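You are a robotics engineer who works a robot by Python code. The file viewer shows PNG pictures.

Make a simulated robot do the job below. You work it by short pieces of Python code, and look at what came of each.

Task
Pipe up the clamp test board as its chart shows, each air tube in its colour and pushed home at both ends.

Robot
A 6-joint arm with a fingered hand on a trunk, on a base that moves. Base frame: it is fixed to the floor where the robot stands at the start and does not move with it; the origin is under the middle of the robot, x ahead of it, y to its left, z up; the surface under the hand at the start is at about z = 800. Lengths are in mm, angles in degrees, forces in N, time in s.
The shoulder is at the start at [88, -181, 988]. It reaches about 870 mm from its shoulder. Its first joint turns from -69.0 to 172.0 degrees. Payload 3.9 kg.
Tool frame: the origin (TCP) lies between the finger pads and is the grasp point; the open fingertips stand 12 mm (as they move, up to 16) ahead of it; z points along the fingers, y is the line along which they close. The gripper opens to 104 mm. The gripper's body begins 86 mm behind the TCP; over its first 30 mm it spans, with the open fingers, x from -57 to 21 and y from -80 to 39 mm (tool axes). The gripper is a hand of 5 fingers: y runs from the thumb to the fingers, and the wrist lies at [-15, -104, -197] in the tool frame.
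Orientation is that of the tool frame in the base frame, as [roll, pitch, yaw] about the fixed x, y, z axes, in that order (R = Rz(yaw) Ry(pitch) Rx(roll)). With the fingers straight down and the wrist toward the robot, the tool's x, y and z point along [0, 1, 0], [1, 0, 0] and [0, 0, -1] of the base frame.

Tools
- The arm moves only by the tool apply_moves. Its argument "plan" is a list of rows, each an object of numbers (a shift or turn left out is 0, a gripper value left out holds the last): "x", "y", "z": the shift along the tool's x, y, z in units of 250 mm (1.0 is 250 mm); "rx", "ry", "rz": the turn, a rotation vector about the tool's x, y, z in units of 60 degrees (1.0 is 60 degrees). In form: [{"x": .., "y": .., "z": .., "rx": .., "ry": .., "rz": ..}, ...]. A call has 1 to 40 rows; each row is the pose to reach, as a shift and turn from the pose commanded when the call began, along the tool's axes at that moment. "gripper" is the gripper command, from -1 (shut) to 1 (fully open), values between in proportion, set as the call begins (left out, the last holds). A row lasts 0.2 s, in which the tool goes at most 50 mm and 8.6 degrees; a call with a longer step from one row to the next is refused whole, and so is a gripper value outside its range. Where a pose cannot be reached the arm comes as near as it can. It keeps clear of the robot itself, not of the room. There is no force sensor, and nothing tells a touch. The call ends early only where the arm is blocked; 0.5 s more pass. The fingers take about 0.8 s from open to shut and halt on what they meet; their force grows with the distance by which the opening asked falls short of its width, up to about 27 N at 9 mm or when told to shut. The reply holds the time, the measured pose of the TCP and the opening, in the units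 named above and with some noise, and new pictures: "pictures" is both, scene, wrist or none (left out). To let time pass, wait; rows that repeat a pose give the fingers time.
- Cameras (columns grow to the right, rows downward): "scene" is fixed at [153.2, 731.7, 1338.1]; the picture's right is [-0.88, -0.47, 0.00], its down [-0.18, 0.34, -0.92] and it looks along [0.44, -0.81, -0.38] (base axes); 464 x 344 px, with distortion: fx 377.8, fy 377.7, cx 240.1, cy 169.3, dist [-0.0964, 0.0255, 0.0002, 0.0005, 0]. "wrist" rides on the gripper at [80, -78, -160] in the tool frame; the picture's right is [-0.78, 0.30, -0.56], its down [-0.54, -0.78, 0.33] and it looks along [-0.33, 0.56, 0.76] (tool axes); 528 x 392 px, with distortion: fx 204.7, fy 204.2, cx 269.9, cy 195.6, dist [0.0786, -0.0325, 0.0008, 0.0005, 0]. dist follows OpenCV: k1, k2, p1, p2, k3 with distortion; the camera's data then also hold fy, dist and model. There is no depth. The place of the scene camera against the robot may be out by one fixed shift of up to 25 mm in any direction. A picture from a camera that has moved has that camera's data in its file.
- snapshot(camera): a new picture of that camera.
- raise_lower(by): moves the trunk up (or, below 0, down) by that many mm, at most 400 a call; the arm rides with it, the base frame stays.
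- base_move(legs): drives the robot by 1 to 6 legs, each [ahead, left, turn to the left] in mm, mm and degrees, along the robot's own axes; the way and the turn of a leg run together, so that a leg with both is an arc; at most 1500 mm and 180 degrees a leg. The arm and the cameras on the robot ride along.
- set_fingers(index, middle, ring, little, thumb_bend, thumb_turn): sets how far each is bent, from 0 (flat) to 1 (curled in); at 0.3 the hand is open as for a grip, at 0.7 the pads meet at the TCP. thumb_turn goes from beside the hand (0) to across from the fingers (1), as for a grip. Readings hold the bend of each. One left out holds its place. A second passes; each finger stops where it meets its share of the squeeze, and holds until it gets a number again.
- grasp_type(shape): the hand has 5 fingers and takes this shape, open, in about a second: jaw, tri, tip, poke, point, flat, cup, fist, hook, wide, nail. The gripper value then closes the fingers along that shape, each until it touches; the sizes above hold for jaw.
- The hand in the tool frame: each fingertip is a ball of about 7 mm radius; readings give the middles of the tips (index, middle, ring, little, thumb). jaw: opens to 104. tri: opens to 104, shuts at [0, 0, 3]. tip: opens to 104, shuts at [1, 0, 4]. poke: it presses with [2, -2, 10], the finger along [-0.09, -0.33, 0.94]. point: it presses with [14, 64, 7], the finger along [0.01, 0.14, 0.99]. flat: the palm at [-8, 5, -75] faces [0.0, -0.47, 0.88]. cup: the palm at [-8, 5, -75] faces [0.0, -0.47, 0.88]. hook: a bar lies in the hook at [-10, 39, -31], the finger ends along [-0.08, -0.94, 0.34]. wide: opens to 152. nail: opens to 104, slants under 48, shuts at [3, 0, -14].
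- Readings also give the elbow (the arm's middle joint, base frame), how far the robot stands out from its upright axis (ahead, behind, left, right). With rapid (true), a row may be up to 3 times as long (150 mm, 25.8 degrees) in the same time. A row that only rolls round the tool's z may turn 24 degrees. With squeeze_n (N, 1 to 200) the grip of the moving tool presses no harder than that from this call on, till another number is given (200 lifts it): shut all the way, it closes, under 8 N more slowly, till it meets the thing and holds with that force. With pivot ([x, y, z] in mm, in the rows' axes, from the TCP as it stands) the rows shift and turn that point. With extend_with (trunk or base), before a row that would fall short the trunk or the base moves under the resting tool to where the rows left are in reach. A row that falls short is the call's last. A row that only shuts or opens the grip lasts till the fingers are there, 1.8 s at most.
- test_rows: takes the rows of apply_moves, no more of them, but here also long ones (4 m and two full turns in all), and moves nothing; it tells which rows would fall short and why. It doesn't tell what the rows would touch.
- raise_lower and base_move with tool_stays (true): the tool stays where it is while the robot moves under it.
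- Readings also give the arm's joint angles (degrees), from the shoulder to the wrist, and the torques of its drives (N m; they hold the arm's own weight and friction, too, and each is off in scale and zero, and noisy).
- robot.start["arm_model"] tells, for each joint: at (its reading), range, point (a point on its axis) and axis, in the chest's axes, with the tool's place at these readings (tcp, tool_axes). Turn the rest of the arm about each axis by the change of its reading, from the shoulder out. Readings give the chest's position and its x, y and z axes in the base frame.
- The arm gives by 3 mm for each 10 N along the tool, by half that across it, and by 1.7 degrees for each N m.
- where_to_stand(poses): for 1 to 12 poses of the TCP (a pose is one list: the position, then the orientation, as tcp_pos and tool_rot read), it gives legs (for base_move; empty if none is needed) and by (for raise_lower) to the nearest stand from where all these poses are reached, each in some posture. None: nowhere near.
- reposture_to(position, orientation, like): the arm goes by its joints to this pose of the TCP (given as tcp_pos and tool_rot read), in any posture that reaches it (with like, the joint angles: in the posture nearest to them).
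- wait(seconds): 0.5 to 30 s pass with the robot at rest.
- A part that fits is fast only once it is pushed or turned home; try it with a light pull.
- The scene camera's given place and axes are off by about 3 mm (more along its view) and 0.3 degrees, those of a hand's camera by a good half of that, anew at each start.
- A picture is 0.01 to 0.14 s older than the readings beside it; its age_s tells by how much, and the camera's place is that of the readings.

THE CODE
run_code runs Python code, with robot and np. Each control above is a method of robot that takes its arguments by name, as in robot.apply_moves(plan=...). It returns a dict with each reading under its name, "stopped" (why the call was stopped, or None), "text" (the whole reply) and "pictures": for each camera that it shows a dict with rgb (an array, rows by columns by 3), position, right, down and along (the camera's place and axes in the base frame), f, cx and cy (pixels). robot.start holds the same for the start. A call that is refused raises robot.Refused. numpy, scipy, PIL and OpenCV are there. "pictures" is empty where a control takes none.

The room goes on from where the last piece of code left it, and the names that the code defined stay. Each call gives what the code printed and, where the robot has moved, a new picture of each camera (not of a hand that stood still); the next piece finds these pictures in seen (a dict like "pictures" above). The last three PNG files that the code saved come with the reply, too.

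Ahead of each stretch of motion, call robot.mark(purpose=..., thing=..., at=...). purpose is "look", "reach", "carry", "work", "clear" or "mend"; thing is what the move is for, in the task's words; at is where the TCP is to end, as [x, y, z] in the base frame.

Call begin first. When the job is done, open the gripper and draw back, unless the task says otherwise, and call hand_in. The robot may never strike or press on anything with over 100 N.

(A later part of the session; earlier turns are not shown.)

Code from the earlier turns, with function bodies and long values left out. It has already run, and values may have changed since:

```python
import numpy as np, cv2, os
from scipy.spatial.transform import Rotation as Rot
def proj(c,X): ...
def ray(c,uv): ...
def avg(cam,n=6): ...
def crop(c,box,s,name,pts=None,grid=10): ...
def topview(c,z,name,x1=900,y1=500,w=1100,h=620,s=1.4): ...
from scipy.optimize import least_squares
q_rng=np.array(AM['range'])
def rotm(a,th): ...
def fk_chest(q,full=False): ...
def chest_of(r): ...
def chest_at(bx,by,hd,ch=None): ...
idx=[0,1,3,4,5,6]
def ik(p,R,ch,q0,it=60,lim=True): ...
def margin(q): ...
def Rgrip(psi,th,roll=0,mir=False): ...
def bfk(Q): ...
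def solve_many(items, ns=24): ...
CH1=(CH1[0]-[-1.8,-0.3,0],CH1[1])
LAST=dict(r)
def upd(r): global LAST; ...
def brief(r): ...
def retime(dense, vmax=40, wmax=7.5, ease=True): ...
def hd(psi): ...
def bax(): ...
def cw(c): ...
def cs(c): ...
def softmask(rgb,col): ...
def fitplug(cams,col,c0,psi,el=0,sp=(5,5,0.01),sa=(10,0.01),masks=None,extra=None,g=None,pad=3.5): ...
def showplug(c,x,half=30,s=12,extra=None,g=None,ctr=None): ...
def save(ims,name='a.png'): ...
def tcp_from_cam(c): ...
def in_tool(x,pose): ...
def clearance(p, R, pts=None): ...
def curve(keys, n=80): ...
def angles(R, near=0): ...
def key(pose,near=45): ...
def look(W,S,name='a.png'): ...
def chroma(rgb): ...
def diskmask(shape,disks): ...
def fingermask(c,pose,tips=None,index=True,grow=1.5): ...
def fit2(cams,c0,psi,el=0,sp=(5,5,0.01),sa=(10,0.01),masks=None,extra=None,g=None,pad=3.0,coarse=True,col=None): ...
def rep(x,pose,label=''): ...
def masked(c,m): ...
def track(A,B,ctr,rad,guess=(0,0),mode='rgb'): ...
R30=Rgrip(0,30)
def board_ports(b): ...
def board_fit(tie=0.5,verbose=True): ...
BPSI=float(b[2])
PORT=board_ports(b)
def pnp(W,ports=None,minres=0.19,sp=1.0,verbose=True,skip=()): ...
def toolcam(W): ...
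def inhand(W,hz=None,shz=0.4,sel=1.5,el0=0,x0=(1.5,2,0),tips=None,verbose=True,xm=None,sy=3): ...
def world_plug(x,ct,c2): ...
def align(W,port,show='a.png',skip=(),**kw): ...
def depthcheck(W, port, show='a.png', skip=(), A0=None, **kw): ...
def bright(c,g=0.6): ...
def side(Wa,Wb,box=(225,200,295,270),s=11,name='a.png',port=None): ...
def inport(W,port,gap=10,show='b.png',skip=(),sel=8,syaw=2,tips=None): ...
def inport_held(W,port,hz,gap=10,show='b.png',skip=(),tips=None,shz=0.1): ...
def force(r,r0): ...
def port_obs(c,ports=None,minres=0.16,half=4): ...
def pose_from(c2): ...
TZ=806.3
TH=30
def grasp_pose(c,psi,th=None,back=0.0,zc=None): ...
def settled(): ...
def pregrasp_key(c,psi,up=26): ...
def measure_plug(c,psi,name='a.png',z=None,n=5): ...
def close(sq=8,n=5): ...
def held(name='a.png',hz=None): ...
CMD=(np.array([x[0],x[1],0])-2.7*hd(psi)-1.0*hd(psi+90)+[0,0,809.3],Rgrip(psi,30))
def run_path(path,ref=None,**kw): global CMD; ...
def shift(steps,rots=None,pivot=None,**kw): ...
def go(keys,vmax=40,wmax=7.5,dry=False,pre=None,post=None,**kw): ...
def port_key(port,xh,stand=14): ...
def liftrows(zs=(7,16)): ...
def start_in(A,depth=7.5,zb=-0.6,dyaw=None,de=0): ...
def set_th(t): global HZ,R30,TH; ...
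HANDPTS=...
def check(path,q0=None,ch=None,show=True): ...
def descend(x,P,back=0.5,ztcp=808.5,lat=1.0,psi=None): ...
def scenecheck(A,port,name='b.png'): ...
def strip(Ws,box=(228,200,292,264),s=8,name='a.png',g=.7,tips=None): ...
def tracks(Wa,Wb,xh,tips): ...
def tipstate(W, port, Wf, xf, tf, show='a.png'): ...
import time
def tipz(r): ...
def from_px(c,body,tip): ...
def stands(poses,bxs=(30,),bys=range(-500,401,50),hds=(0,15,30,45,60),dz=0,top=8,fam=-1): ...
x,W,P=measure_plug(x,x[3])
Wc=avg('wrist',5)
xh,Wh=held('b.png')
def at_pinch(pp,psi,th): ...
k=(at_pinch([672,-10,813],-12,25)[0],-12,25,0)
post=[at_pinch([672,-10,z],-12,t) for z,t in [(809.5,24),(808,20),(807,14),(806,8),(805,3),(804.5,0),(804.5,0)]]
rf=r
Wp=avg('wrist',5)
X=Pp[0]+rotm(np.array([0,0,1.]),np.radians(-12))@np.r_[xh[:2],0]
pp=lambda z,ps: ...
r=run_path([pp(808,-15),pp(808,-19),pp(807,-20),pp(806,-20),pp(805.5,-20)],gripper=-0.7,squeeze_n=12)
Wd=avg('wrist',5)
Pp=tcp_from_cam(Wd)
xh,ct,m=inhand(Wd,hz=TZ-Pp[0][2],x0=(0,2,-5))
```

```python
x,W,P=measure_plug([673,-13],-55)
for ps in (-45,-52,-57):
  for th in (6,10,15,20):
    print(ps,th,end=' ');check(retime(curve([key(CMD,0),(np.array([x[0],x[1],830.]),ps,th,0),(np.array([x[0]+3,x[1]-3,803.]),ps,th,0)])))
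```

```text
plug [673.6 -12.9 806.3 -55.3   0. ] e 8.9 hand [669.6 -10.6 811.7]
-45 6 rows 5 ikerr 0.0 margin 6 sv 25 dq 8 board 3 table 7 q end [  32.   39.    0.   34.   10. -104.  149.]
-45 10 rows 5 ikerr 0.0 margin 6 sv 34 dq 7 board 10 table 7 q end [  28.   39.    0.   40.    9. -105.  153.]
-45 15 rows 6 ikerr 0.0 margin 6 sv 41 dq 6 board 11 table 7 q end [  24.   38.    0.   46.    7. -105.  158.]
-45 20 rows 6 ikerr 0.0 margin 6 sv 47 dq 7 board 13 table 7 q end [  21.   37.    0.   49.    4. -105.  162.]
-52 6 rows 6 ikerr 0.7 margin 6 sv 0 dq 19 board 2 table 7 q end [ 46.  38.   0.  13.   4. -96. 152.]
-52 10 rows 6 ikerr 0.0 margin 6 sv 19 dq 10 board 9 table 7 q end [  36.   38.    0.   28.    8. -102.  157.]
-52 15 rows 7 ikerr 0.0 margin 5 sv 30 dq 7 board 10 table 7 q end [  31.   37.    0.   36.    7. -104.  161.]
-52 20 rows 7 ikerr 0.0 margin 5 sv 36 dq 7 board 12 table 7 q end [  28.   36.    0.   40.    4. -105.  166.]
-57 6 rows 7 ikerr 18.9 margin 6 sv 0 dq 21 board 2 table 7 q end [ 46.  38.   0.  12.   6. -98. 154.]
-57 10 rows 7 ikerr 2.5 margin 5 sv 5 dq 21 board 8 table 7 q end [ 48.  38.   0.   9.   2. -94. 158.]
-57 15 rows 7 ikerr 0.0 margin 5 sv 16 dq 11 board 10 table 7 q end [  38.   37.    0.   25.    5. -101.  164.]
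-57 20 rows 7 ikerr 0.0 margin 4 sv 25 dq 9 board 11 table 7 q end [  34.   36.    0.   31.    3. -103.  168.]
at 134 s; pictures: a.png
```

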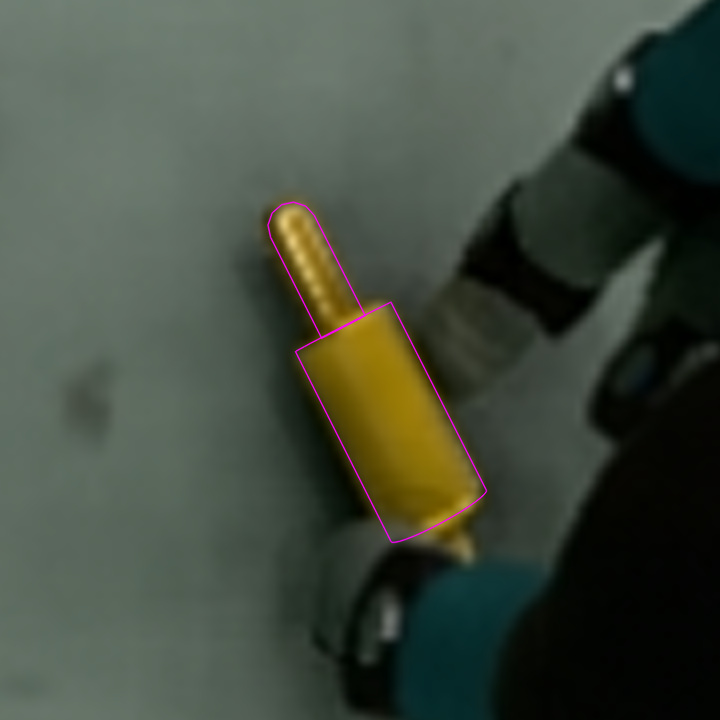

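```python
robot.mark(purpose='mend',thing='free plug of the yellow air tube',at=[640.,-28.,835.])
path=[(np.array(p,float),Rgrip(ps,t)) for p,ps,t in [((669,-10,813),-26,2),((662,-15,813),-33,4),((652,-22,813),-39,6),((642,-29,813),-43,8),((638,-32,813),-45,8),((638,-32,822),-45,8),((638,-32,832),-43,10)]]
o,q=check(path);print(o.round(0))
if o[:,0].max()<1 and o[:,1].min()>3:
    r=run_path(path);brief(r)
    r=upd(robot.grasp_type(shape='nail'));brief(r)
    W=avg('wrist',5);S=avg('scene',8);topview(cs(S),803,'c.png',900,300,600,500,2)
```

```text
rows 7 ikerr 0.0 margin -1 sv 46 dq 8 board 11 table 17 q end [   7.   48.    0.   71.   28. -116.  164.]
[[ 0.  7. 48.  5. 11. 17.]
 [ 0.  5. 47.  7. 18. 17.]
 [ 0.  3. 47.  8. 29. 17.]
 [ 0.  2. 47.  6. 42. 17.]
 [ 0.  1. 46.  2. 45. 17.]
 [ 0.  0. 46.  2. 45. 26.]
 [ 0. -1. 47.  5. 50. 36.]]
at 134 s; pictures: none, as the robot has not moved
```

```python
PS=[(np.array([670,-10,812]),Rgrip(-20,0)),(np.array([642,-30,812]),Rgrip(-45,5)),(np.array([645,-35,803]),Rgrip(-65,5)),(np.array([645,-35,830]),Rgrip(-65,5)),(np.array([700,-20,806]),Rgrip(-45,30)),(PORT['P']-[15,0,-5],Rgrip(BPSI,25)),(PORT['P']-[50,0,-5],Rgrip(BPSI,25))]
for dz in (0,60,-100):
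    print(dz);_=stands(PS,bxs=(30,60),bys=range(0,401,50),hds=(0,10,20,30,40),top=5,dz=dz)
print('blueA')
PS=[(np.array([500,216,803]),Rgrip(180,0)),(np.array([500,216,803]),Rgrip(180,25)),(np.array([450,280,900]),Rgrip(90,20)),(PORT['C1PUSH']-[15,0,-5],Rgrip(BPSI,10)),(PORT['C1PUSH']-[15,0,-5],Rgrip(BPSI,30))]
c_,s_=stands(PS,bxs=(30,),bys=range(0,401,50),hds=(25,35,45,55),top=8)
```

```text
0
(60, 350, 40) [13.  7.  0.  2.  8. 28. 25.] q7 [130. 154. 158. 163. 164. 130. 138.]
(60, 250, 30) [ 9.  0.  3. -3.  8. 34. 29.] q7 [123. 147. 162. 162. 164. 123. 123.]
(60, 300, 40) [ 8.  1.  2. -3.  6. 32. 27.] q7 [131. 157. 166. 169. 166. 130. 136.]
(30, 200, 40) [ 7. -1.  0. -4.  4. 30. 26.] q7 [129. 154. 166. 169. 168. 128. 129.]
(60, 200, 30) [ 7. -1.  2. -5.  5. 33. 28.] q7 [125. 149. 166. 166. 167. 125. 124.]
60
(60, 200, 40) [13.  6. -4.  1. -2. 30. 31.] q7 [133. 157. 168. 171. 174. 134. 135.]
(60, 150, 40) [ 12.   4.  -3.  -2. -12.  28.  30.] q7 [135. 159. 172. 174. 179. 135. 135.]
(30, 0, 0) [-99. -99. -99. -99. -99. -99. -99.] q7 [ 147.  172. -170. -171. -168.  143.  164.]
(30, 0, 10) [-99. -99. -99. -99. -99. -99. -99.] q7 [ 148.  170. -173. -174. -166.  146.  144.]
(30, 0, 40) [-99. -99. -99. -99. -99. -99. -99.] q7 [ 146.  166.  180.  180. -179.  154.  151.]
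-100
(60, 350, 20) [ 5. -3. -1. -4. 14. 33. 26.] q7 [107. 131. 148. 147. 148. 107. 107.]
(60, 400, 30) [ 3. -4. -1. -6. 11. 29. 25.] q7 [114. 138. 147. 148. 150. 113. 119.]
(30, 400, 40) [ 7.  3. -8. -3. 12. 13. -8.] q7 [126. 149. 146. 149. 158. 124. 146.]
(30, 300, 30) [ 1. -8. -3. -9. 10. 29. 22.] q7 [114. 138. 153. 153. 152. 112. 114.]
(30, 350, 40) [ 2. -4. -5. -9.  6. 19.  9.] q7 [128. 154. 158. 160. 159. 123. 136.]
blueA
(30, 150, 55) [26. 30. 11.  9. 10.] q7 [-20. -34.  56. 121. 133.]
(30, 200, 45) [30. 36. 10.  7. 16.] q7 [-35. -39.  44. 119. 128.]
(30, 300, 35) [30. 27.  6.  6. 22.] q7 [-48. -49.  48. 113. 122.]
(30, 250, 45) [21. 29.  5. 12. 15.] q7 [-35. -44.  57. 114. 126.]
(30, 350, 35) [19. 29.  4. 13. 23.] q7 [-54. -54.  76. 108. 120.]
(30, 200, 55) [ 1. 21.  5.  5.  8.] q7 [ -8. -43.  67. 118. 133.]
(30, 100, 55) [ 31.  38.  10. -13.  13.] q7 [-24. -30.  51. 129. 135.]
(30, 0, 25) [  6.  14. -28. -99. -99.] q7 [-60. -53.  35. 139. 146.]
at 134 s; pictures: none, as the robot has not moved
```

```python
S=avg('scene',8)
xa,sd,e=fit2([cs(S)],[500,216,TZ],180);print(xa,sd,e)
robot.mark(purpose='clear',thing='yellow air tube',at=[668.,-8.,850.])
r=run_path([(np.array([669.,-10,z]),Rgrip(ps,t)) for z,ps,t in [(818,-20,2),(835,-18,7),(855,-12,12)]]);brief(r)
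r=upd(robot.grasp_type(shape='nail'));brief(r)
CMD=(CMD[0],CMD[1])
keys=[(np.array([620,40,900.]),30,25,0),(np.array([520,150,900.]),110,25,0),(np.array([503,216,860.]),172,8,0),(np.array([xa[0]+2,xa[1],828.]),180,5,0)]
robot.mark(purpose='reach',thing='plug of a blue air tube',at=[float(xa[0]),float(xa[1]),803.])
go(keys,dry=True,wmax=8.2)
```

```text
[499.3 215.2 806.3 182.3  -0. ] [0.3 0.2 0.  0.9 0. ] 5.839597810350215
t 135.2 tcp [668.4, -10.5, 854.3] rot [-179.9, -11.9, -12.0] open 15.9 stopped None
  q [-3.1, 50.8, 0.0, 85.8, 20.2, -107.0, 144.8] base [29.9, 249.6, 45.1] trunk [-384.0, 73.0]
  bend [0.63, 0.93, 0.95, 0.96, 0.64, 1.0] tips [[0.1, 14.8, 4.8], [-9.1, -3.5, -47.4], [-25.5, -7.2, -56.4], [-36.3, -8.9, -62.3], [0.2, -16.9, 2.3]]
t 136.1 tcp [668.1, -10.9, 854.4] rot [-179.9, -11.7, -12.1] open 98.4 stopped None
  q [-3.1, 50.8, 0.0, 85.7, 20.2, -107.1, 144.7] base [29.9, 249.6, 45.1] trunk [-384.0, 73.0]
  bend [0.31, 0.93, 0.95, 0.96, 0.33, 0.98] tips [[0.4, 58.3, 3.4], [-9.1, -3.5, -47.4], [-25.5, -7.2, -56.4], [-36.3, -8.9, -62.3], [-0.5, -57.5, 2.6]]
rows 25 ikerr 215.0 margin -6 sv 1 dq 48 board 71 table 32 q end [-64. 104.   0. 110.  40.  10.  25.]
NOT RUN
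[[  0.  10.  48.   4.  71.  64.]
 [  0.  14.  40.   9.  98.  70.]
 [  0.  21.  27.  10. 125.  76.]
 [  5.   7.   5.  18. 148.  80.]
 [ 12.  -5.  31.  14. 152.  83.]
 [ 50.  -6.  34.   8. 157.  86.]
 [ 86.  19.   6.  29. 161.  88.]
 [ 89.  15.   2.   8. 166.  89.]
 [165.   5.  18.  15. 171.  90.]
 [200.  -0.  16.  11. 176.  91.]
 [215.  -2.   7.  16. 182.  91.]
 [179.  -1.   3.   8. 189.  90.]
 [141.   1.   3.   5. 196.  89.]
 [111.   3.   2.   5. 203.  88.]
 [ 81.   6.   3.   4. 212.  86.]
 [ 67.   8.   2.   7. 216.  84.]
 [ 70.   8.   1.  29. 216.  81.]
 [ 96.   5.   1.  34. 216.  78.]
 [ 77.   1.   9.  33. 197.  74.]
 [ 72.   8.  10.   7. 195.  69.]
 [ 44.  10.   8.  48. 225.  64.]
 [  6.  16.   5.   8. 223.  57.]
 [  0.   8.  14.  34. 226.  49.]
 [  0.   4.  13.  27. 222.  40.]
 [  0.   2.  11.  20. 220.  32.]]
at 136 s; pictures: scene, wrist
```

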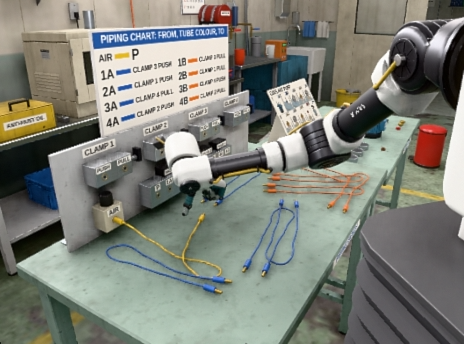

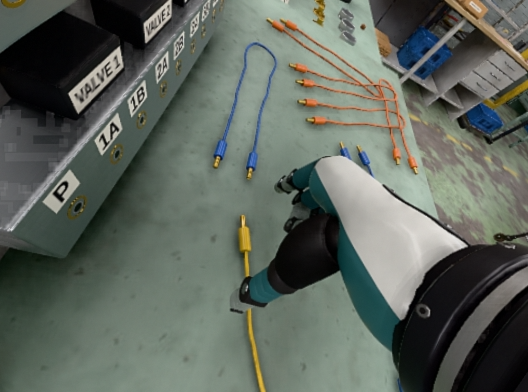

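```python
W=avg('wrist',8)
save([crop(bright(W,.75),(215,262,285,322),12,None,None,10),crop(bright(W,.75),(262,160,312,220),12,None,None,10)],'a.png')
def fkw(q,ch=None):
    ch=ch or chest_of(LAST);a,B=fk_chest(np.array(q,float))[:2];return ch[0]+ch[1]@a,ch[1]@B
SEEDS=np.array([[a,45,0,70,0,-80,q7] for a in (-20,30) for q7 in (140,60,-30,-100)],float)
def best_q(p,R,ch=None,near=None):
    ch=ch or chest_of(LAST);out=[]
    for s in ([near] if near is not None else [])+list(SEEDS):
        q,e=ik(p,R,ch,s)
        if e<.5 and q[5]<0 and q[1]<95:out.append(q)
    if not out:return None
    ref=np.array(LAST['joint angles']) if near is None else near
    return min(out,key=lambda q:np.abs(q-ref).sum()-2*min(margin(q),12))
from scipy.special import comb
def jpath(poses,vmax=42,wmax=8.0,start=None,q0=None,ch=None):
    # Bezier in joint space; poses are control points, the last is the goal
    ch=ch or chest_of(LAST);st=start or CMD
    q,e=ik(st[0],st[1],ch,LAST['joint angles'] if q0 is None else q0);Q=[q]
    for p,R in poses:
        q=best_q(p,R,ch,Q[-1]);assert q is not None,('no ik',p);Q.append(q)
    Q=np.array(Q);m=len(Q)-1;t=np.linspace(0,1,120)[:,None];B=sum(comb(m,i)*t**i*(1-t)**(m-i)*Q[i] for i in range(m+1))
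    dense=[fkw(q,ch) for q in B];dense=[(p,Rot.from_matrix(R).as_matrix()) for p,R in dense];dense[0]=st;dense[-1]=poses[-1]
    return retime(dense,vmax,wmax)
def showpath(path):
    for p,R in path: print(p.round(0),angles(R,90).round(0))
tgt=(np.array([xa[0]+2,xa[1],828.]),Rgrip(182,5))
path=jpath([(np.array([650,0,885.]),Rgrip(-5,20)),(tgt[0]+[0,0,60],tgt[1]),tgt]);o,q=check(path);showpath(path)
```

```text
Traceback (most recent call last):
  File "code106", line 28, in <module>
    path=jpath([(np.array([650,0,885.]),Rgrip(-5,20)),(tgt[0]+[0,0,60],tgt[1]),tgt]);o,q=check(path);showpath(path)
  File "code106", line 21, in jpath
    q=best_q(p,R,ch,Q[-1]);assert q is not None,('no ik',p);Q.append(q)
                                  ^^^^^^^^^^^^^
AssertionError: ('no ik', array([501.3, 215.2, 888. ]))
at 136 s; pictures: a.png
```

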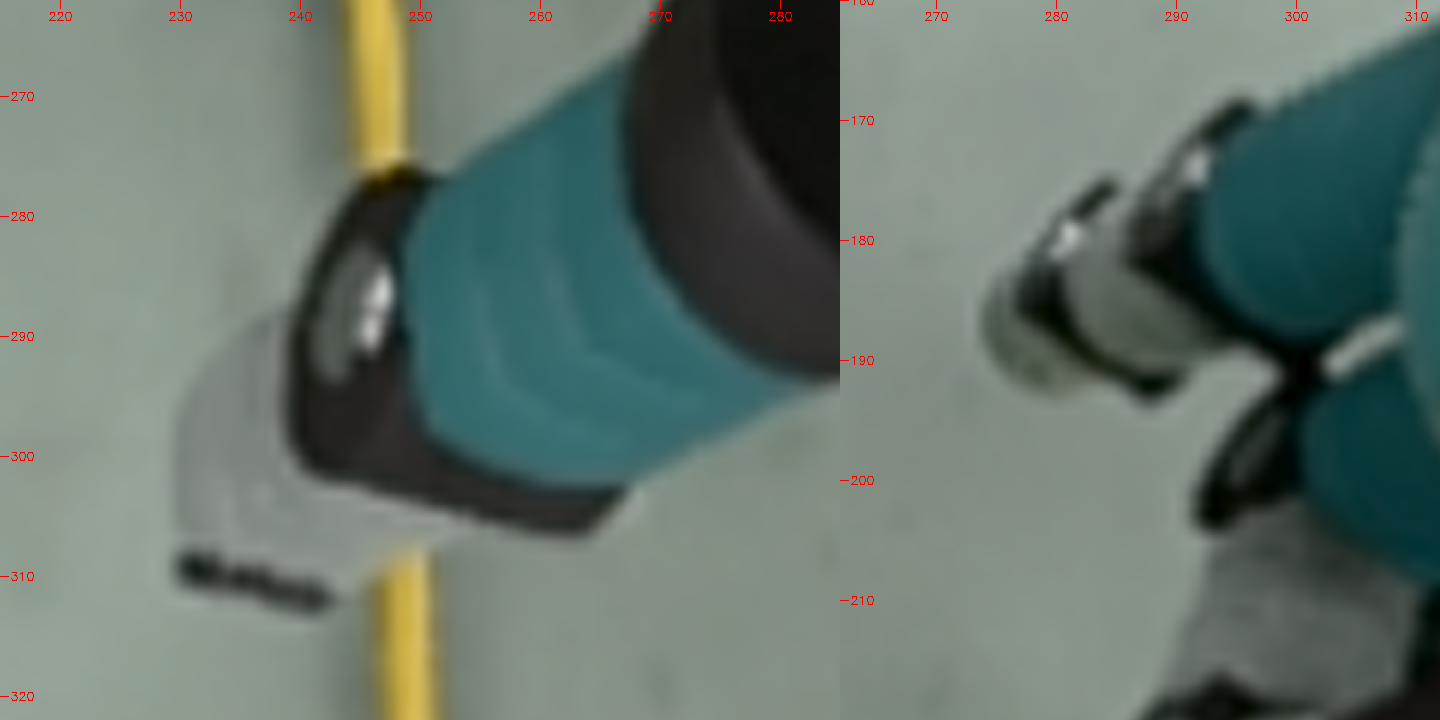

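```python
ch=chest_of(LAST)
for z in (803,828,888):
  for th in (5,25):
    sol=solve_many([(np.array([500,215,z]),Rgrip(182,th),ch)],60)[0]
    print(z,th,[(o['q'].round(0).tolist(),round(o['mg']),round(o['sv'])) for o in sol])
print(chest_at(30,250,45,CH1),ch)
```

```text
803 5 [([-20.0, 56.0, 0.0, 85.0, -82.0, 52.0, 109.0], 46, 64), ([-24.0, 60.0, 0.0, 110.0, 82.0, -48.0, -42.0], 34, 54)]
803 25 [([-7.0, 51.0, 0.0, 92.0, 95.0, -75.0, -46.0], 40, 65), ([-3.0, 48.0, 0.0, 66.0, -84.0, 79.0, 110.0], 36, 69)]
828 5 [([-28.0, 69.0, 0.0, 114.0, 87.0, -42.0, -38.0], 30, 39), ([-65.0, 104.0, 0.0, 108.0, 35.0, 12.0, 29.0], 1, 14), ([-23.0, 62.0, 0.0, 89.0, -78.0, 50.0, 111.0], 43, 52)]
828 25 [([-9.0, 56.0, 0.0, 96.0, 98.0, -73.0, -43.0], 42, 59), ([-5.0, 51.0, 0.0, 70.0, -81.0, 79.0, 113.0], 36, 66)]
888 5 []
888 25 [([-10.0, 60.0, 0.0, 80.0, -73.0, 76.0, 120.0], 39, 51), ([-14.0, 71.0, 0.0, 103.0, 111.0, -64.0, -40.0], 41, 39), ([-62.0, 127.0, 0.0, 87.0, -160.0, -47.0, -101.0], 4, 48), ([-61.0, 107.0, 0.0, 92.0, 1.0, 42.0, 78.0], 5, 43)]
(array([  16.5,  229. , 1280.4]), array([[ 0.7, -0.7,  0. ],
       [ 0.7,  0.7,  0. ],
       [-0. ,  0. ,  1. ]])) (array([  11.9,  229.1, 1281.1]), array([[ 0.7, -0.7,  0. ],
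       [ 0.7,  0.7,  0. ],
       [-0. ,  0. ,  1. ]]))
at 136 s; pictures: none, as the robot has not moved
```

```python
path=jpath([(np.array([650,0,885.]),Rgrip(-5,20)),(np.array([520,200,870.]),Rgrip(170,20)),tgt]);o,q=check(path);showpath(path);print(o.round(0))
```

```text
rows 28 ikerr 0.0 margin 10 sv 29 dq 8 board 63 table 14 q end [-28.  69.   0. 113.  87. -42. -38.]
[667.  -9. 859.] [-8. 12.  1.]
[663.  -0. 857.] [-1.  8.  2.]
[657.   9. 853.] [5. 5. 4.]
[650.  19. 849.] [12.  1.  7.]
[642.  29. 845.] [18. -2. 10.]
[634.  39. 841.] [24. -5. 13.]
[625.  48. 839.] [31. -7. 17.]
[616.  58. 836.] [37. -8. 20.]
[606.  67. 835.] [44. -9. 24.]
[596.  75. 834.] [51. -9. 28.]
[586.  84. 833.] [59. -8. 31.]
[577.  92. 833.] [67. -6. 34.]
[567. 100. 833.] [76. -3. 37.]
[558. 107. 834.] [85.  0. 39.]
[550. 114. 835.] [95.  5. 40.]
[542. 122. 835.] [105.   9.  40.]
[534. 129. 836.] [115.  14.  38.]
[528. 136. 837.] [125.  17.  36.]
[522. 143. 838.] [133.  20.  33.]
[517. 151. 838.] [141.  22.  29.]
[512. 158. 838.] [148.  23.  25.]
[509. 166. 838.] [154.  23.  20.]
[506. 175. 838.] [160.  22.  15.]
[505. 183. 837.] [166.  19.  11.]
[503. 193. 835.] [171.  16.   6.]
[502. 202. 833.] [176.  12.   2.]
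[502. 210. 831.] [180.   8.   0.]
[501. 215. 828.] [182.   5.  -0.]
[[  0.  10.  47.   3.  63.  63.]
 [  0.  13.  44.   5.  65.  60.]
 [  0.  16.  42.   5.  67.  55.]
 [  0.  18.  40.   6.  71.  49.]
 [  0.  21.  39.   6.  76.  43.]
 [  0.  23.  38.   6.  83.  37.]
 [  0.  25.  37.   6.  92.  32.]
 [  0.  28.  36.   6. 102.  28.]
 [  0.  30.  35.   7. 113.  23.]
 [  0.  32.  34.   7. 126.  20.]
 [  0.  35.  33.   7. 139.  18.]
 [  0.  37.  32.   7. 151.  16.]
 [  0.  40.  32.   7. 156.  15.]
 [  0.  42.  31.   7. 158.  14.]
 [  0.  41.  31.   8. 160.  15.]
 [  0.  41.  30.   8. 162.  16.]
 [  0.  40.  30.   8. 164.  17.]
 [  0.  39.  29.   8. 167.  19.]
 [  0.  39.  29.   8. 169.  22.]
 [  0.  38.  29.   8. 173.  25.]
 [  0.  37.  29.   8. 176.  27.]
 [  0.  37.  30.   8. 180.  30.]
 [  0.  36.  30.   8. 184.  33.]
 [  0.  35.  31.   8. 189.  35.]
 [  0.  34.  32.   8. 195.  36.]
 [  0.  33.  34.   7. 203.  36.]
 [  0.  32.  37.   4. 210.  35.]
 [  0.  31.  39.   4. 217.  32.]]
at 136 s; pictures: none, as the robot has not moved
```

```python
print(idx)
from scipy.optimize import minimize
def bclear(P,R,pts,axs,ch):
    C=P[:,None]+np.einsum('nij,kj->nki',R,HANDPTS[:,:3]);rad=HANDPTS[:,3]
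    el=pts[:,3]@ch[1].T+ch[0];wr=(pts[:,4]+210*axs[:,4])@ch[1].T+ch[0]
    C=np.concatenate([C,np.stack([el+(wr-el)*t for t in (0,.3,.6,.85,1)],1)],1);rad=np.r_[rad,[60,50,50,60,60]]
    n,u,w=bax();o=np.array([803.5,3,0]);Q=np.stack([(C-o)@n,(C-o)@u,C[...,2]],-1)
    def box(lo,hi):return (np.linalg.norm(np.maximum(np.maximum(np.array(lo)-Q,Q-np.array(hi)),0),axis=2)-rad).min(1)
    b=np.minimum(np.minimum(box([0,-545,800],[60,205,1008]),box([40,-570,800],[60,255,1060])),box([40,-420,1000],[60,165,1340]))
    return b,(C[...,2]-rad-800).min(1),C,rad
```

```text
[0, 1, 3, 4, 5, 6]
at 136 s; pictures: none, as the robot has not moved
```

```python
def bstate(Q,ch):
    a,B,pts,axs=bfk(Q);P=a@ch[1].T+ch[0];R=ch[1]@B
    C=P[:,None]+np.einsum('nij,kj->nki',R,HANDPTS[:,:3]);rad=HANDPTS[:,3]
    el=pts[:,2]@ch[1].T+ch[0];wr=(pts[:,3]+210*axs[:,3])@ch[1].T+ch[0]
    C=np.concatenate([C,np.stack([el+(wr-el)*t for t in (0,.3,.6,.85,1)],1)],1);rad=np.r_[rad,[60,50,50,60,60]]
    n,u,w=bax();o=np.array([803.5,3,0]);Z=np.stack([(C-o)@n,(C-o)@u,C[...,2]],-1)
    def box(lo,hi):return (np.linalg.norm(np.maximum(np.maximum(np.array(lo)-Z,Z-np.array(hi)),0),axis=2)-rad).min(1)
    b=np.minimum(np.minimum(box([0,-545,800],[60,205,1008]),box([40,-570,800],[60,255,1060])),box([40,-420,1000],[60,165,1340]))
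    J=np.concatenate([np.cross(axs,a[:,None]-pts),200*axs],2);sv=np.linalg.svd(J,compute_uv=False)[:,-1]
    return P,R,b,(C[...,2]-rad-800).min(1),sv,C,rad
OBST=np.zeros((0,3))
def plan(goal,hmin=45,bmin=30,vmax=42,wmax=8.0,start=None,q0=None,ch=None,qg=None,level=0,via=None,m=5,obst=None,omin=15,edge=0.15):
    ch=ch or chest_of(LAST);st=start or CMD
    qa,e=ik(st[0],st[1],ch,LAST['joint angles'] if q0 is None else q0)
    qb=best_q(goal[0],goal[1],ch,qa) if qg is None else qg;assert qb is not None,'no ik'
    def basis(n):
        t=np.linspace(0,1,n)[:,None];return np.hstack([comb(m,i)*t**i*(1-t)**(m-i) for i in range(m+1)]),t[:,0]
    Bm,t=basis(36);C0=qa+(qb-qa)*np.linspace(0,1,m+1)[:,None]
    def ctrl(y):
        C=C0.copy();C[1:-1][:,idx]+=y.reshape(m-1,6);return C
    ob=OBST if obst is None else obst
    def oclear(C,rad):
        return (np.linalg.norm(C[:,:,None]-ob[None,None],axis=3)-rad[None,:,None]).min((1,2))
    P,R,b,h,sv,C,rad=bstate(np.array([qa,qb]),ch);h0=h.copy();b0=b.copy();o0=oclear(C,rad) if len(ob) else None
    def need(v0,vm):
        return np.minimum(vm,np.minimum(v0[0]+np.maximum(vm-v0[0],0)*t/edge,v0[1]+np.maximum(vm-v0[1],0)*(1-t)/edge))
    def f(y):
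        Q=Bm@ctrl(y);P,R,b,h,sv,C,rad=bstate(Q,ch)
        mg=np.minimum(Q-q_rng[:,0],q_rng[:,1]-Q)[:,idx].min(1)
        dR=np.degrees(Rot.from_matrix(np.einsum('nji,njk->nik',R[:-1],R[1:])).as_rotvec())
        out=[np.diff(Q,axis=0)[:,idx].ravel()*.5,np.diff(P,axis=0).ravel()*.25,dR.ravel()*1.0,np.maximum(need(h0,hmin)-h,0)*1.0,np.maximum(need(b0,bmin)-b,0),np.maximum(10-mg,0)*2*np.minimum(1,np.minimum(t,1-t)*8),np.maximum(32-sv,0)*1.5*np.minimum(1,np.minimum(t,1-t)*8)]
        if len(ob):out.append(np.maximum(need(o0,omin)-oclear(C,rad),0))
        if level:
            d=R@np.array([np.cos(np.radians(TH)),0,np.sin(np.radians(TH))]);out.append(level*np.degrees(np.arcsin(d[:,2])));out.append(.4*level*np.degrees(np.arcsin(R[:,2,1])))
        if via is not None:
            for tv,pv,wv in via: out.append((P[int(round(tv*35))]-pv)*wv)
        return np.concatenate(out)
    s=least_squares(f,np.zeros((m-1)*6),x_scale=10,max_nfev=60,diff_step=None)
    Q=basis(150)[0]@ctrl(s.x);P,R=bstate(Q,ch)[:2]
    dense=[(p,Rot.from_matrix(r_).as_matrix()) for p,r_ in zip(P,R)];dense[0]=st;dense[-1]=goal
    return retime(dense,vmax,wmax)
def runp(path,minb=12,**kw):
    o,q=check(path)
    if not(o[:,0].max()<1 and o[:,1].min()>2.5 and o[:,2].min()>12 and o[:,4].min()>min(minb,o[-1,4]-1,o[0,4]-1)):
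        print('NOT RUN');print(o.round(0));return None
    r=None
    for i in range(0,len(path),40):
        r=run_path(path[i:i+40],**(kw if i==0 else {k:v for k,v in kw.items() if k!='gripper'}))
        if r.get('stopped'):break
    brief(r);return r
t0=time.time();path=plan(tgt,hmin=50);print(time.time()-t0);o,q=check(path);showpath(path);print(o[:,[1,2,4,5]].round(0).T)
```

```text
1.6007599830627441
rows 27 ikerr 0.0 margin 9 sv 32 dq 11 board 57 table 32 q end [-28.  69.   0. 113.  87. -42. -38.]
[669.  -4. 856.] [-8. 11.  0.]
[668.   7. 858.] [-1.  9.  1.]
[667.  18. 860.] [7. 7. 1.]
[666.  29. 862.] [14.  5.  2.]
[665.  41. 863.] [22.  4.  3.]
[663.  52. 865.] [29.  2.  4.]
[661.  64. 865.] [36.  1.  6.]
[658.  75. 866.] [44. -0.  7.]
[655.  87. 866.] [51. -1.  9.]
[651.  98. 866.] [59. -1. 10.]
[647. 110. 866.] [66. -1. 12.]
[642. 121. 867.] [74. -1. 13.]
[637. 132. 867.] [82. -1. 14.]
[632. 142. 867.] [89.  0. 15.]
[626. 152. 868.] [97.  1. 16.]
[619. 162. 868.] [105.   2.  16.]
[612. 172. 869.] [113.   3.  16.]
[605. 181. 869.] [121.   5.  16.]
[596. 189. 870.] [129.   6.  15.]
[587. 197. 869.] [137.   7.  14.]
[577. 204. 868.] [145.   8.  12.]
[566. 210. 866.] [152.   8.  10.]
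[553. 214. 861.] [160.   8.   8.]
[539. 217. 855.] [167.   8.   6.]
[523. 218. 845.] [174.   7.   3.]
[509. 217. 835.] [179.   6.   1.]
[501. 215. 828.] [182.   5.  -0.]
[[  9.  11.  13.  16.  18.  21.  24.  26.  29.  32.  35.  38.  38.  37.  36.  36.  35.  35.  34.  33.  33.  32.  32.  31.  31.  31.  31.]
 [ 51.  49.  48.  46.  45.  43.  42.  40.  39.  38.  37.  36.  36.  35.  34.  34.  33.  33.  32.  32.  32.  32.  33.  34.  36.  38.  39.]
 [ 57.  62.  68.  75.  83.  92.  99.  98.  98.  99. 101. 105. 110. 117. 125. 130. 132. 136. 142. 150. 159. 171. 185. 199. 205. 212. 217.]
 [ 60.  62.  63.  65.  66.  66.  66.  66.  65.  64.  63.  63.  62.  62.  62.  63.  63.  64.  65.  66.  65.  64.  61.  56.  47.  38.  32.]]
at 136 s; pictures: none, as the robot has not moved
```

```python
r=runp(path,gripper=-0.52)
set_th(5)
x,W,P=measure_plug(xa,182)
save([crop(bright(W,.75),(225,190,305,280),10,None,None,10)],'b.png')
```

```text
rows 27 ikerr 0.0 margin 9 sv 32 dq 11 board 57 table 32 q end [-28.  69.   0. 113.  87. -42. -38.]
t 142.8 tcp [500.4, 214.6, 827.6] rot [-179.9, -5.2, -178.0] open 24.5 stopped None
  q [-29.6, 70.4, 0.0, 114.4, 87.4, -39.8, -37.7] base [29.9, 249.6, 45.1] trunk [-384.0, 73.0]
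  bend [0.71, 0.93, 0.95, 0.96, 0.5, 1.0] tips [[3.2, 19.4, -12.7], [-9.1, -3.5, -47.4], [-25.1, -7.5, -55.1], [-35.6, -7.8, -61.8], [2.7, -21.3, -15.0]]
plug [502.5 215.4 806.3 182.7  -0. ] e 5.6 hand [501.1 214.3 829.3]
at 143 s; pictures: scene, wrist, a.png, b.png
```

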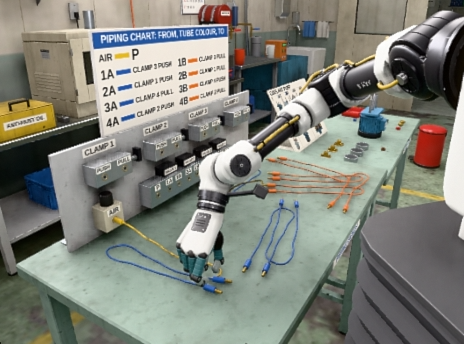

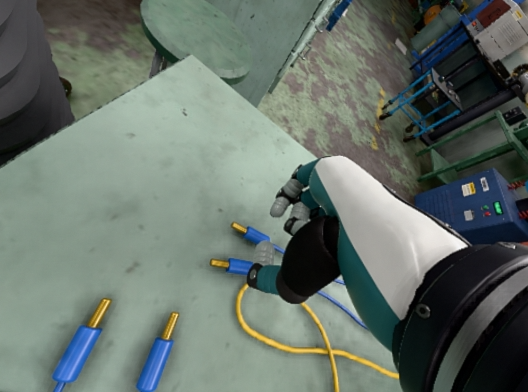

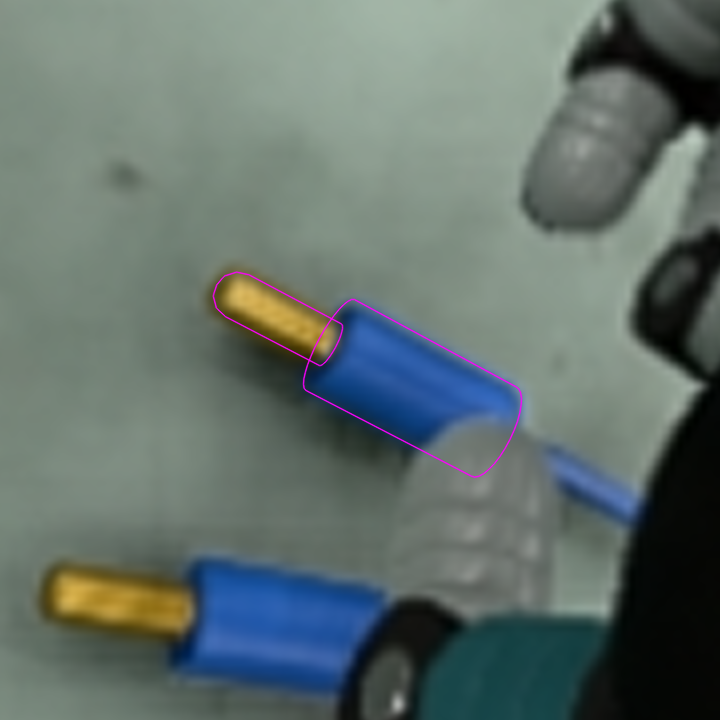

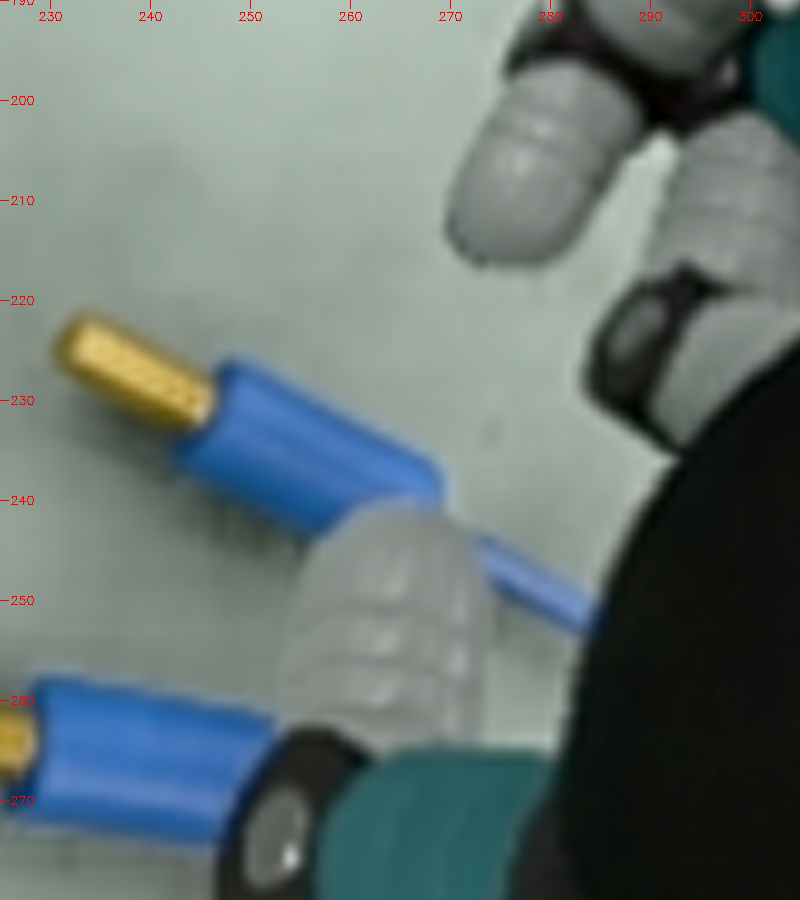

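```python
set_th(0);ct=toolcam(W)
def onx(c,uv,x0):
    d=np.ravel(ray(c,uv));t=(x0-c['position'][0])/d[0];return c['position']+t*d
for nm,uv,x0s in [('thumb IP cap',(252.5,273.5),(11,13,15)),('thumb ball',(264.5,248),(2,3)),('index ball',(276.5,210),(3,)),('index DIP',(283,196),(3,)),('index DIP cap',(278,194),(10,12))]:
    for x0 in x0s: print(nm,x0,R30.T@onx(ct,uv,x0))
print(proj(ct,[R30@np.array(LAST['fingertips'][j]) for j in (0,4)]))
xn,sd,e=fit2([cw(W)],[502,172,TZ],180,masks=[diskmask(W['rgb'].shape,[((262,275),17),((263,255),12)])]);print(xn,e)
crop(bright(W,.8),(225,170,325,310),7,'a.png',None,10);
```

```text
thumb IP cap 11 [ 11.  -45.2 -26.2]
thumb IP cap 13 [ 13.  -46.2 -30.1]
thumb IP cap 15 [ 15.  -47.2 -34. ]
thumb ball 2 [  2.  -20.  -13.8]
thumb ball 3 [  3.  -20.8 -15.7]
index ball 3 [  3.   17.7 -14. ]
index DIP 3 [  3.   33.1 -17.3]
index DIP cap 10 [ 10.   29.6 -19.8]
index DIP cap 12 [ 12.   26.5 -23.9]
[[276.  208.8]
 [264.1 248.9]]
[500.3 182.1 806.3 196.7  -0. ] 6.65392898045588
at 143 s; pictures: a.png
```

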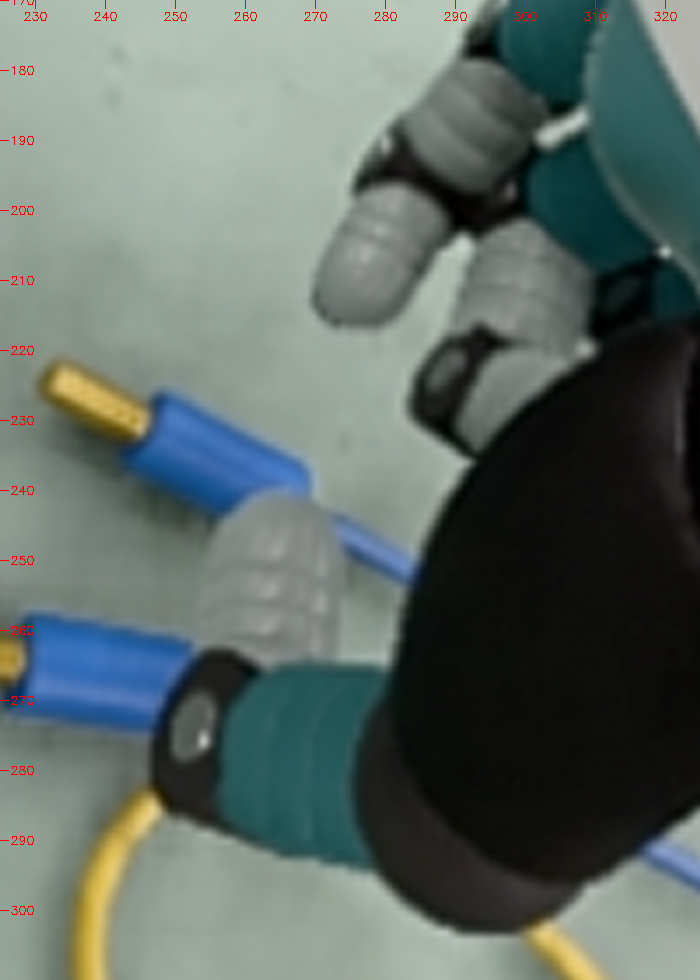

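```python
def state(n=12):
    Wk=avg('wrist',n);P=tcp_from_cam(Wk);return Wk,P
r=upd(robot.grasp_type(shape='tip'))
set_th(2)
p,R=grasp_pose(x,x[3],2)
robot.mark(purpose='reach',thing='plug of a blue air tube',at=[float(x[0]),float(x[1]),809.5])
r=run_path([(np.r_[p[:2],826],R),(np.r_[p[:2],825],R),(np.r_[p[:2],824],R)],gripper=-0.57);brief(r)
x,W,P=measure_plug(x,x[3],n=10)
r=descend(x,P,back=-1.0,ztcp=809.5,lat=0.0);print(tipz(r))
Wd,Pd=state();print(Pd[0])
xo,ct,m=inhand(Wd,hz=TZ-Pd[0][2],x0=(0,0,0));save([showplug(bright(ct,.8),xo,30,11)],'b.png')
```

```text
t 144.9 tcp [501.3, 215.3, 823.6] rot [179.7, -2.4, -177.0] open 29.3 stopped None
  q [-30.9, 69.9, 0.0, 115.4, 83.4, -37.8, -37.3] base [29.9, 249.6, 45.1] trunk [-384.0, 73.0]
  bend [0.59, 0.93, 0.95, 0.96, 0.59, 1.0] tips [[-0.2, 21.1, 4.2], [-9.1, -3.5, -47.4], [-25.1, -7.5, -55.1], [-35.6, -7.8, -61.8], [-0.1, -22.0, 3.2]]
plug [500.  214.8 806.3 182.7  -0. ] e 6.8 hand [500.7 214.7 824.5]
rows 5 ikerr 0.0 margin 29 sv 39 dq 3 board 225 table 14 q end [-27.  62.   0. 113.  80. -44. -40.]
t 146.6 tcp [500.7, 214.9, 811.7] rot [179.7, -2.4, -177.0] open 23.3 stopped None
  q [-27.9, 64.0, 0.0, 113.4, 80.9, -42.6, -39.6] base [29.9, 249.6, 45.1] trunk [-384.0, 73.0]
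  bend [0.62, 0.93, 0.95, 0.96, 0.61, 1.0] tips [[-0.3, 16.9, 4.0], [-8.1, -4.0, -46.8], [-25.1, -7.5, -55.1], [-35.6, -7.8, -61.8], [-0.3, -17.4, 2.6]]
[807.8 809. ]
[501.2 215.9 812.4]
in hand [-0.2 -0.1 -6.1 -0.5 -0.3] tip [28.7 -0.4 -6.3] e 6.5
at 147 s; pictures: scene, wrist, a.png, b.png
```

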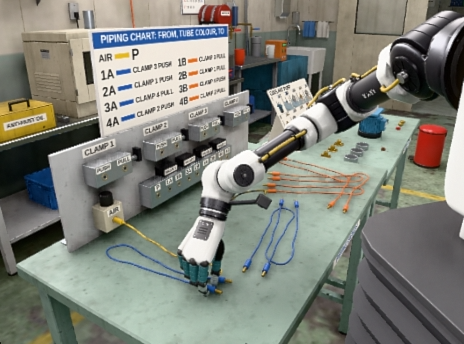

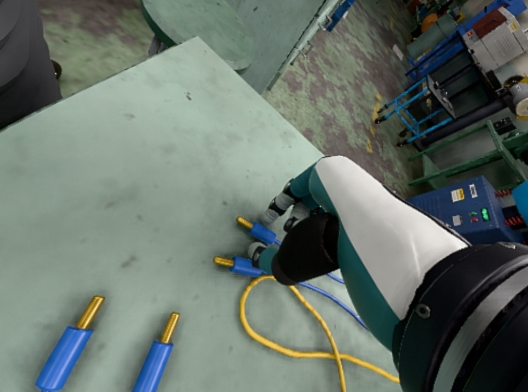

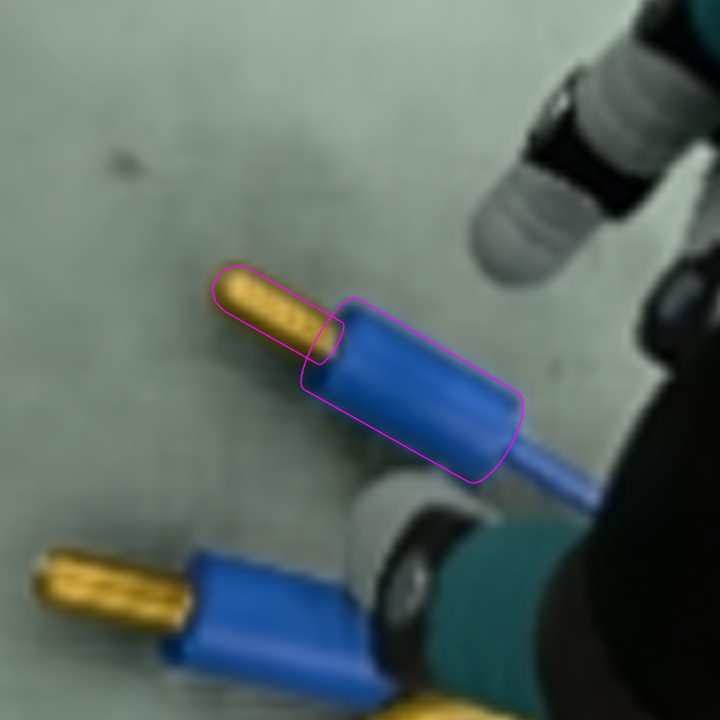

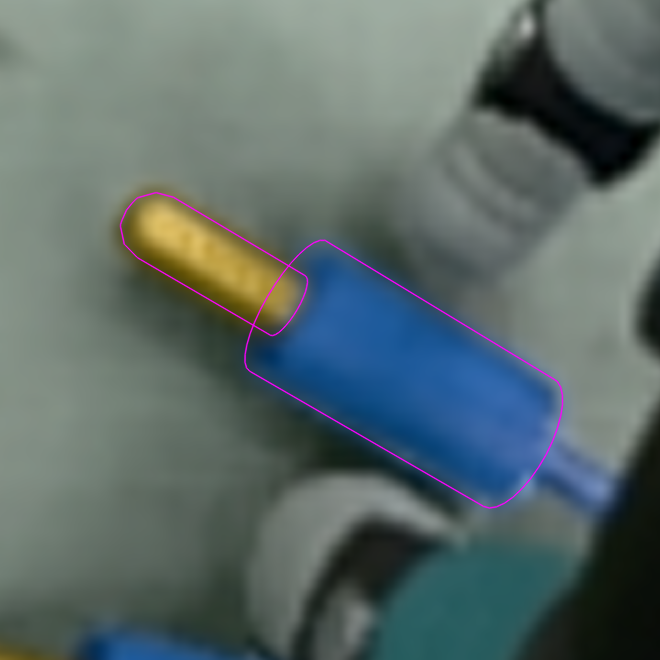

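```python
r=close(12,6);print(tipz(r));tc=r['fingertips']
Wc,Pc=state();print(Pc[0])
for nm,uv in [('plug1',(88,340)),('plug2',(157,360)),('nb',(228,263))]:
    print(nm,track(Wd,Wc,uv,10)[0])
xc,ct,m=inhand(Wc,hz=TZ-Pc[0][2],x0=(0,0,0));save([showplug(bright(ct,.8),xc,30,11)],'b.png')
Sx=avg('scene',10);mm=proj(cs(Sx),Pc[0])[0]
crop(bright(Sx,.7),(mm[0]-25,mm[1]-25,mm[0]+25,mm[1]+15),20,'a.png',None,0);
```

```text
t 148.4 tcp [500.1, 213.2, 812.9] rot [-179.9, -2.2, -177.1] open 2.0 stopped None
  q [-28.1, 64.4, 0.0, 113.6, 80.8, -42.6, -39.2] base [29.9, 249.6, 45.1] trunk [-384.0, 73.0]
  bend [0.68, 0.97, 0.99, 1.0, 0.7, 1.0] tips [[0.5, 7.7, 4.3], [-7.7, -4.4, -51.6], [-24.6, -6.9, -61.4], [-36.4, -7.7, -67.2], [0.1, -13.2, 4.3]]
[808.6 808.6]
[501.3 215.2 812.4]
plug1 [0.6 0.4]
plug2 [ 0.2 -0.9]
nb [ 0.7 -2.7]
in hand [ 0.5  3.7 -6.1  2.7 -0.2] tip [29.4  5.1 -6.2] e 8.8
at 148 s; pictures: scene, wrist, b.png, a.png
```

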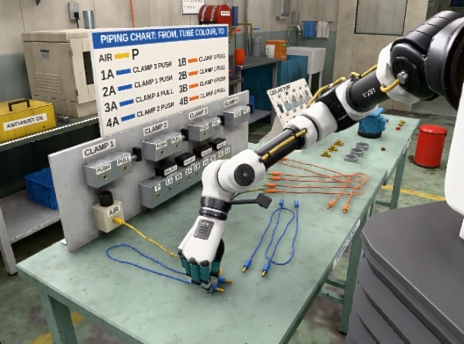

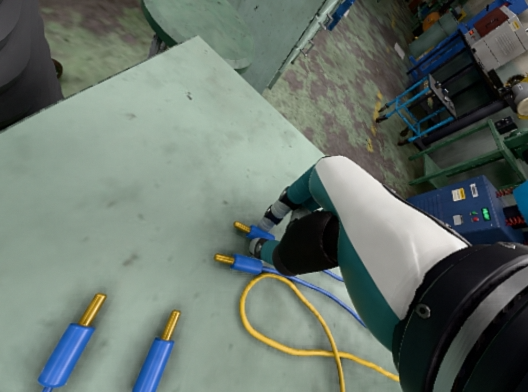

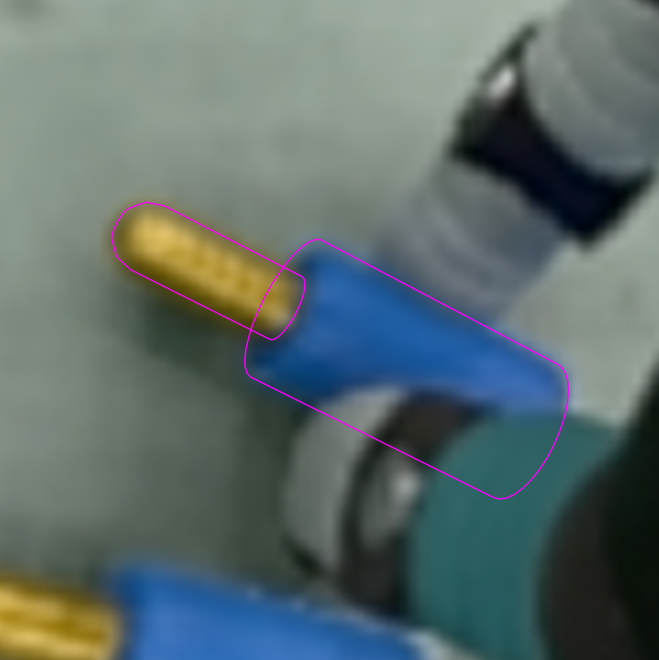

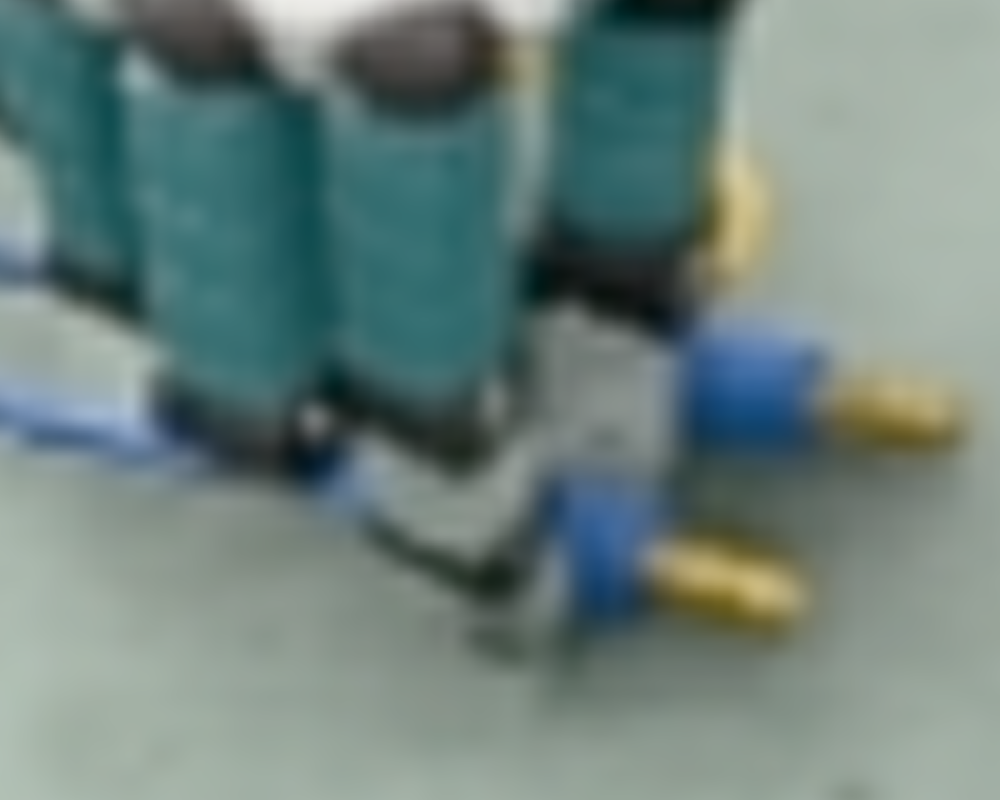

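```python
PV=np.array([.5,0,4.2])
def at_pinch(pp,psi,th):
    R=Rgrip(psi,th);return (np.array(pp,float)-R@PV,R)
psi0=angles(CMD[1],180)[0];p0=CMD[0]+CMD[1]@PV;print(p0,psi0)
robot.mark(purpose='carry',thing='plug of a blue air tube',at=[495.,215.,825.])
path=[at_pinch([p0[0],p0[1],z],psi0,t) for t,z in [(3,807),(7,808.2),(13,808.7),(20,809.1),(27,809.5),(34,809.8),(40,810),(42,810.1)]]
check(path);r=run_path(path);brief(r);print(tipz(r))
set_th(42);Wp,Pp=state();print(Pp[0])
Sx=avg('scene',10)
def fit_both(W,Sx,P,c0,psi,el=0,name='a.png',sel=10):
    m=fingermask(cw(W),P,grow=1.0)
    x,sd,e=fit2([cw(W)],c0,psi,el,sp=(5,5,.3),sa=(10,sel),masks=[m]);print('wrist fit',x,sd,'e %.1f'%e)
    save([showplug(bright(cw(W),.8),x,30,11),showplug(bright(cs(Sx),.8),x,18,18)],name);return x
xw=fit_both(Wp,Sx,Pp,[p0[0],p0[1]-3,807.5],psi0+2,5)
```

```text
[500.2 215.1 805.3] 182.71960770284926
rows 8 ikerr 0.0 margin 18 sv 50 dq 10 board 102 table 11 q end [  9.  44.   0.  71.  96. -97. -46.]
t 150.4 tcp [503.6, 215.5, 813.3] rot [179.3, -42.5, -176.4] open 1.4 stopped None
  q [8.2, 44.3, 0.0, 72.3, 96.9, -96.5, -45.3] base [29.9, 249.6, 45.1] trunk [-384.0, 73.0]
  bend [0.68, 1.0, 1.0, 1.0, 0.69, 1.0] tips [[0.5, 7.7, 4.3], [-7.9, -2.2, -59.1], [-24.7, -3.5, -64.8], [-37.7, -5.7, -70.8], [1.0, -10.8, 4.3]]
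[810.5 810.7]
[503.7 216.2 812.3]
wrist fit [501.1 212.7 807.4 182.9  -0.3] [0.2 0.2 0.3 0.6 1.2] e 8.4
at 150 s; pictures: scene, wrist, a.png
```

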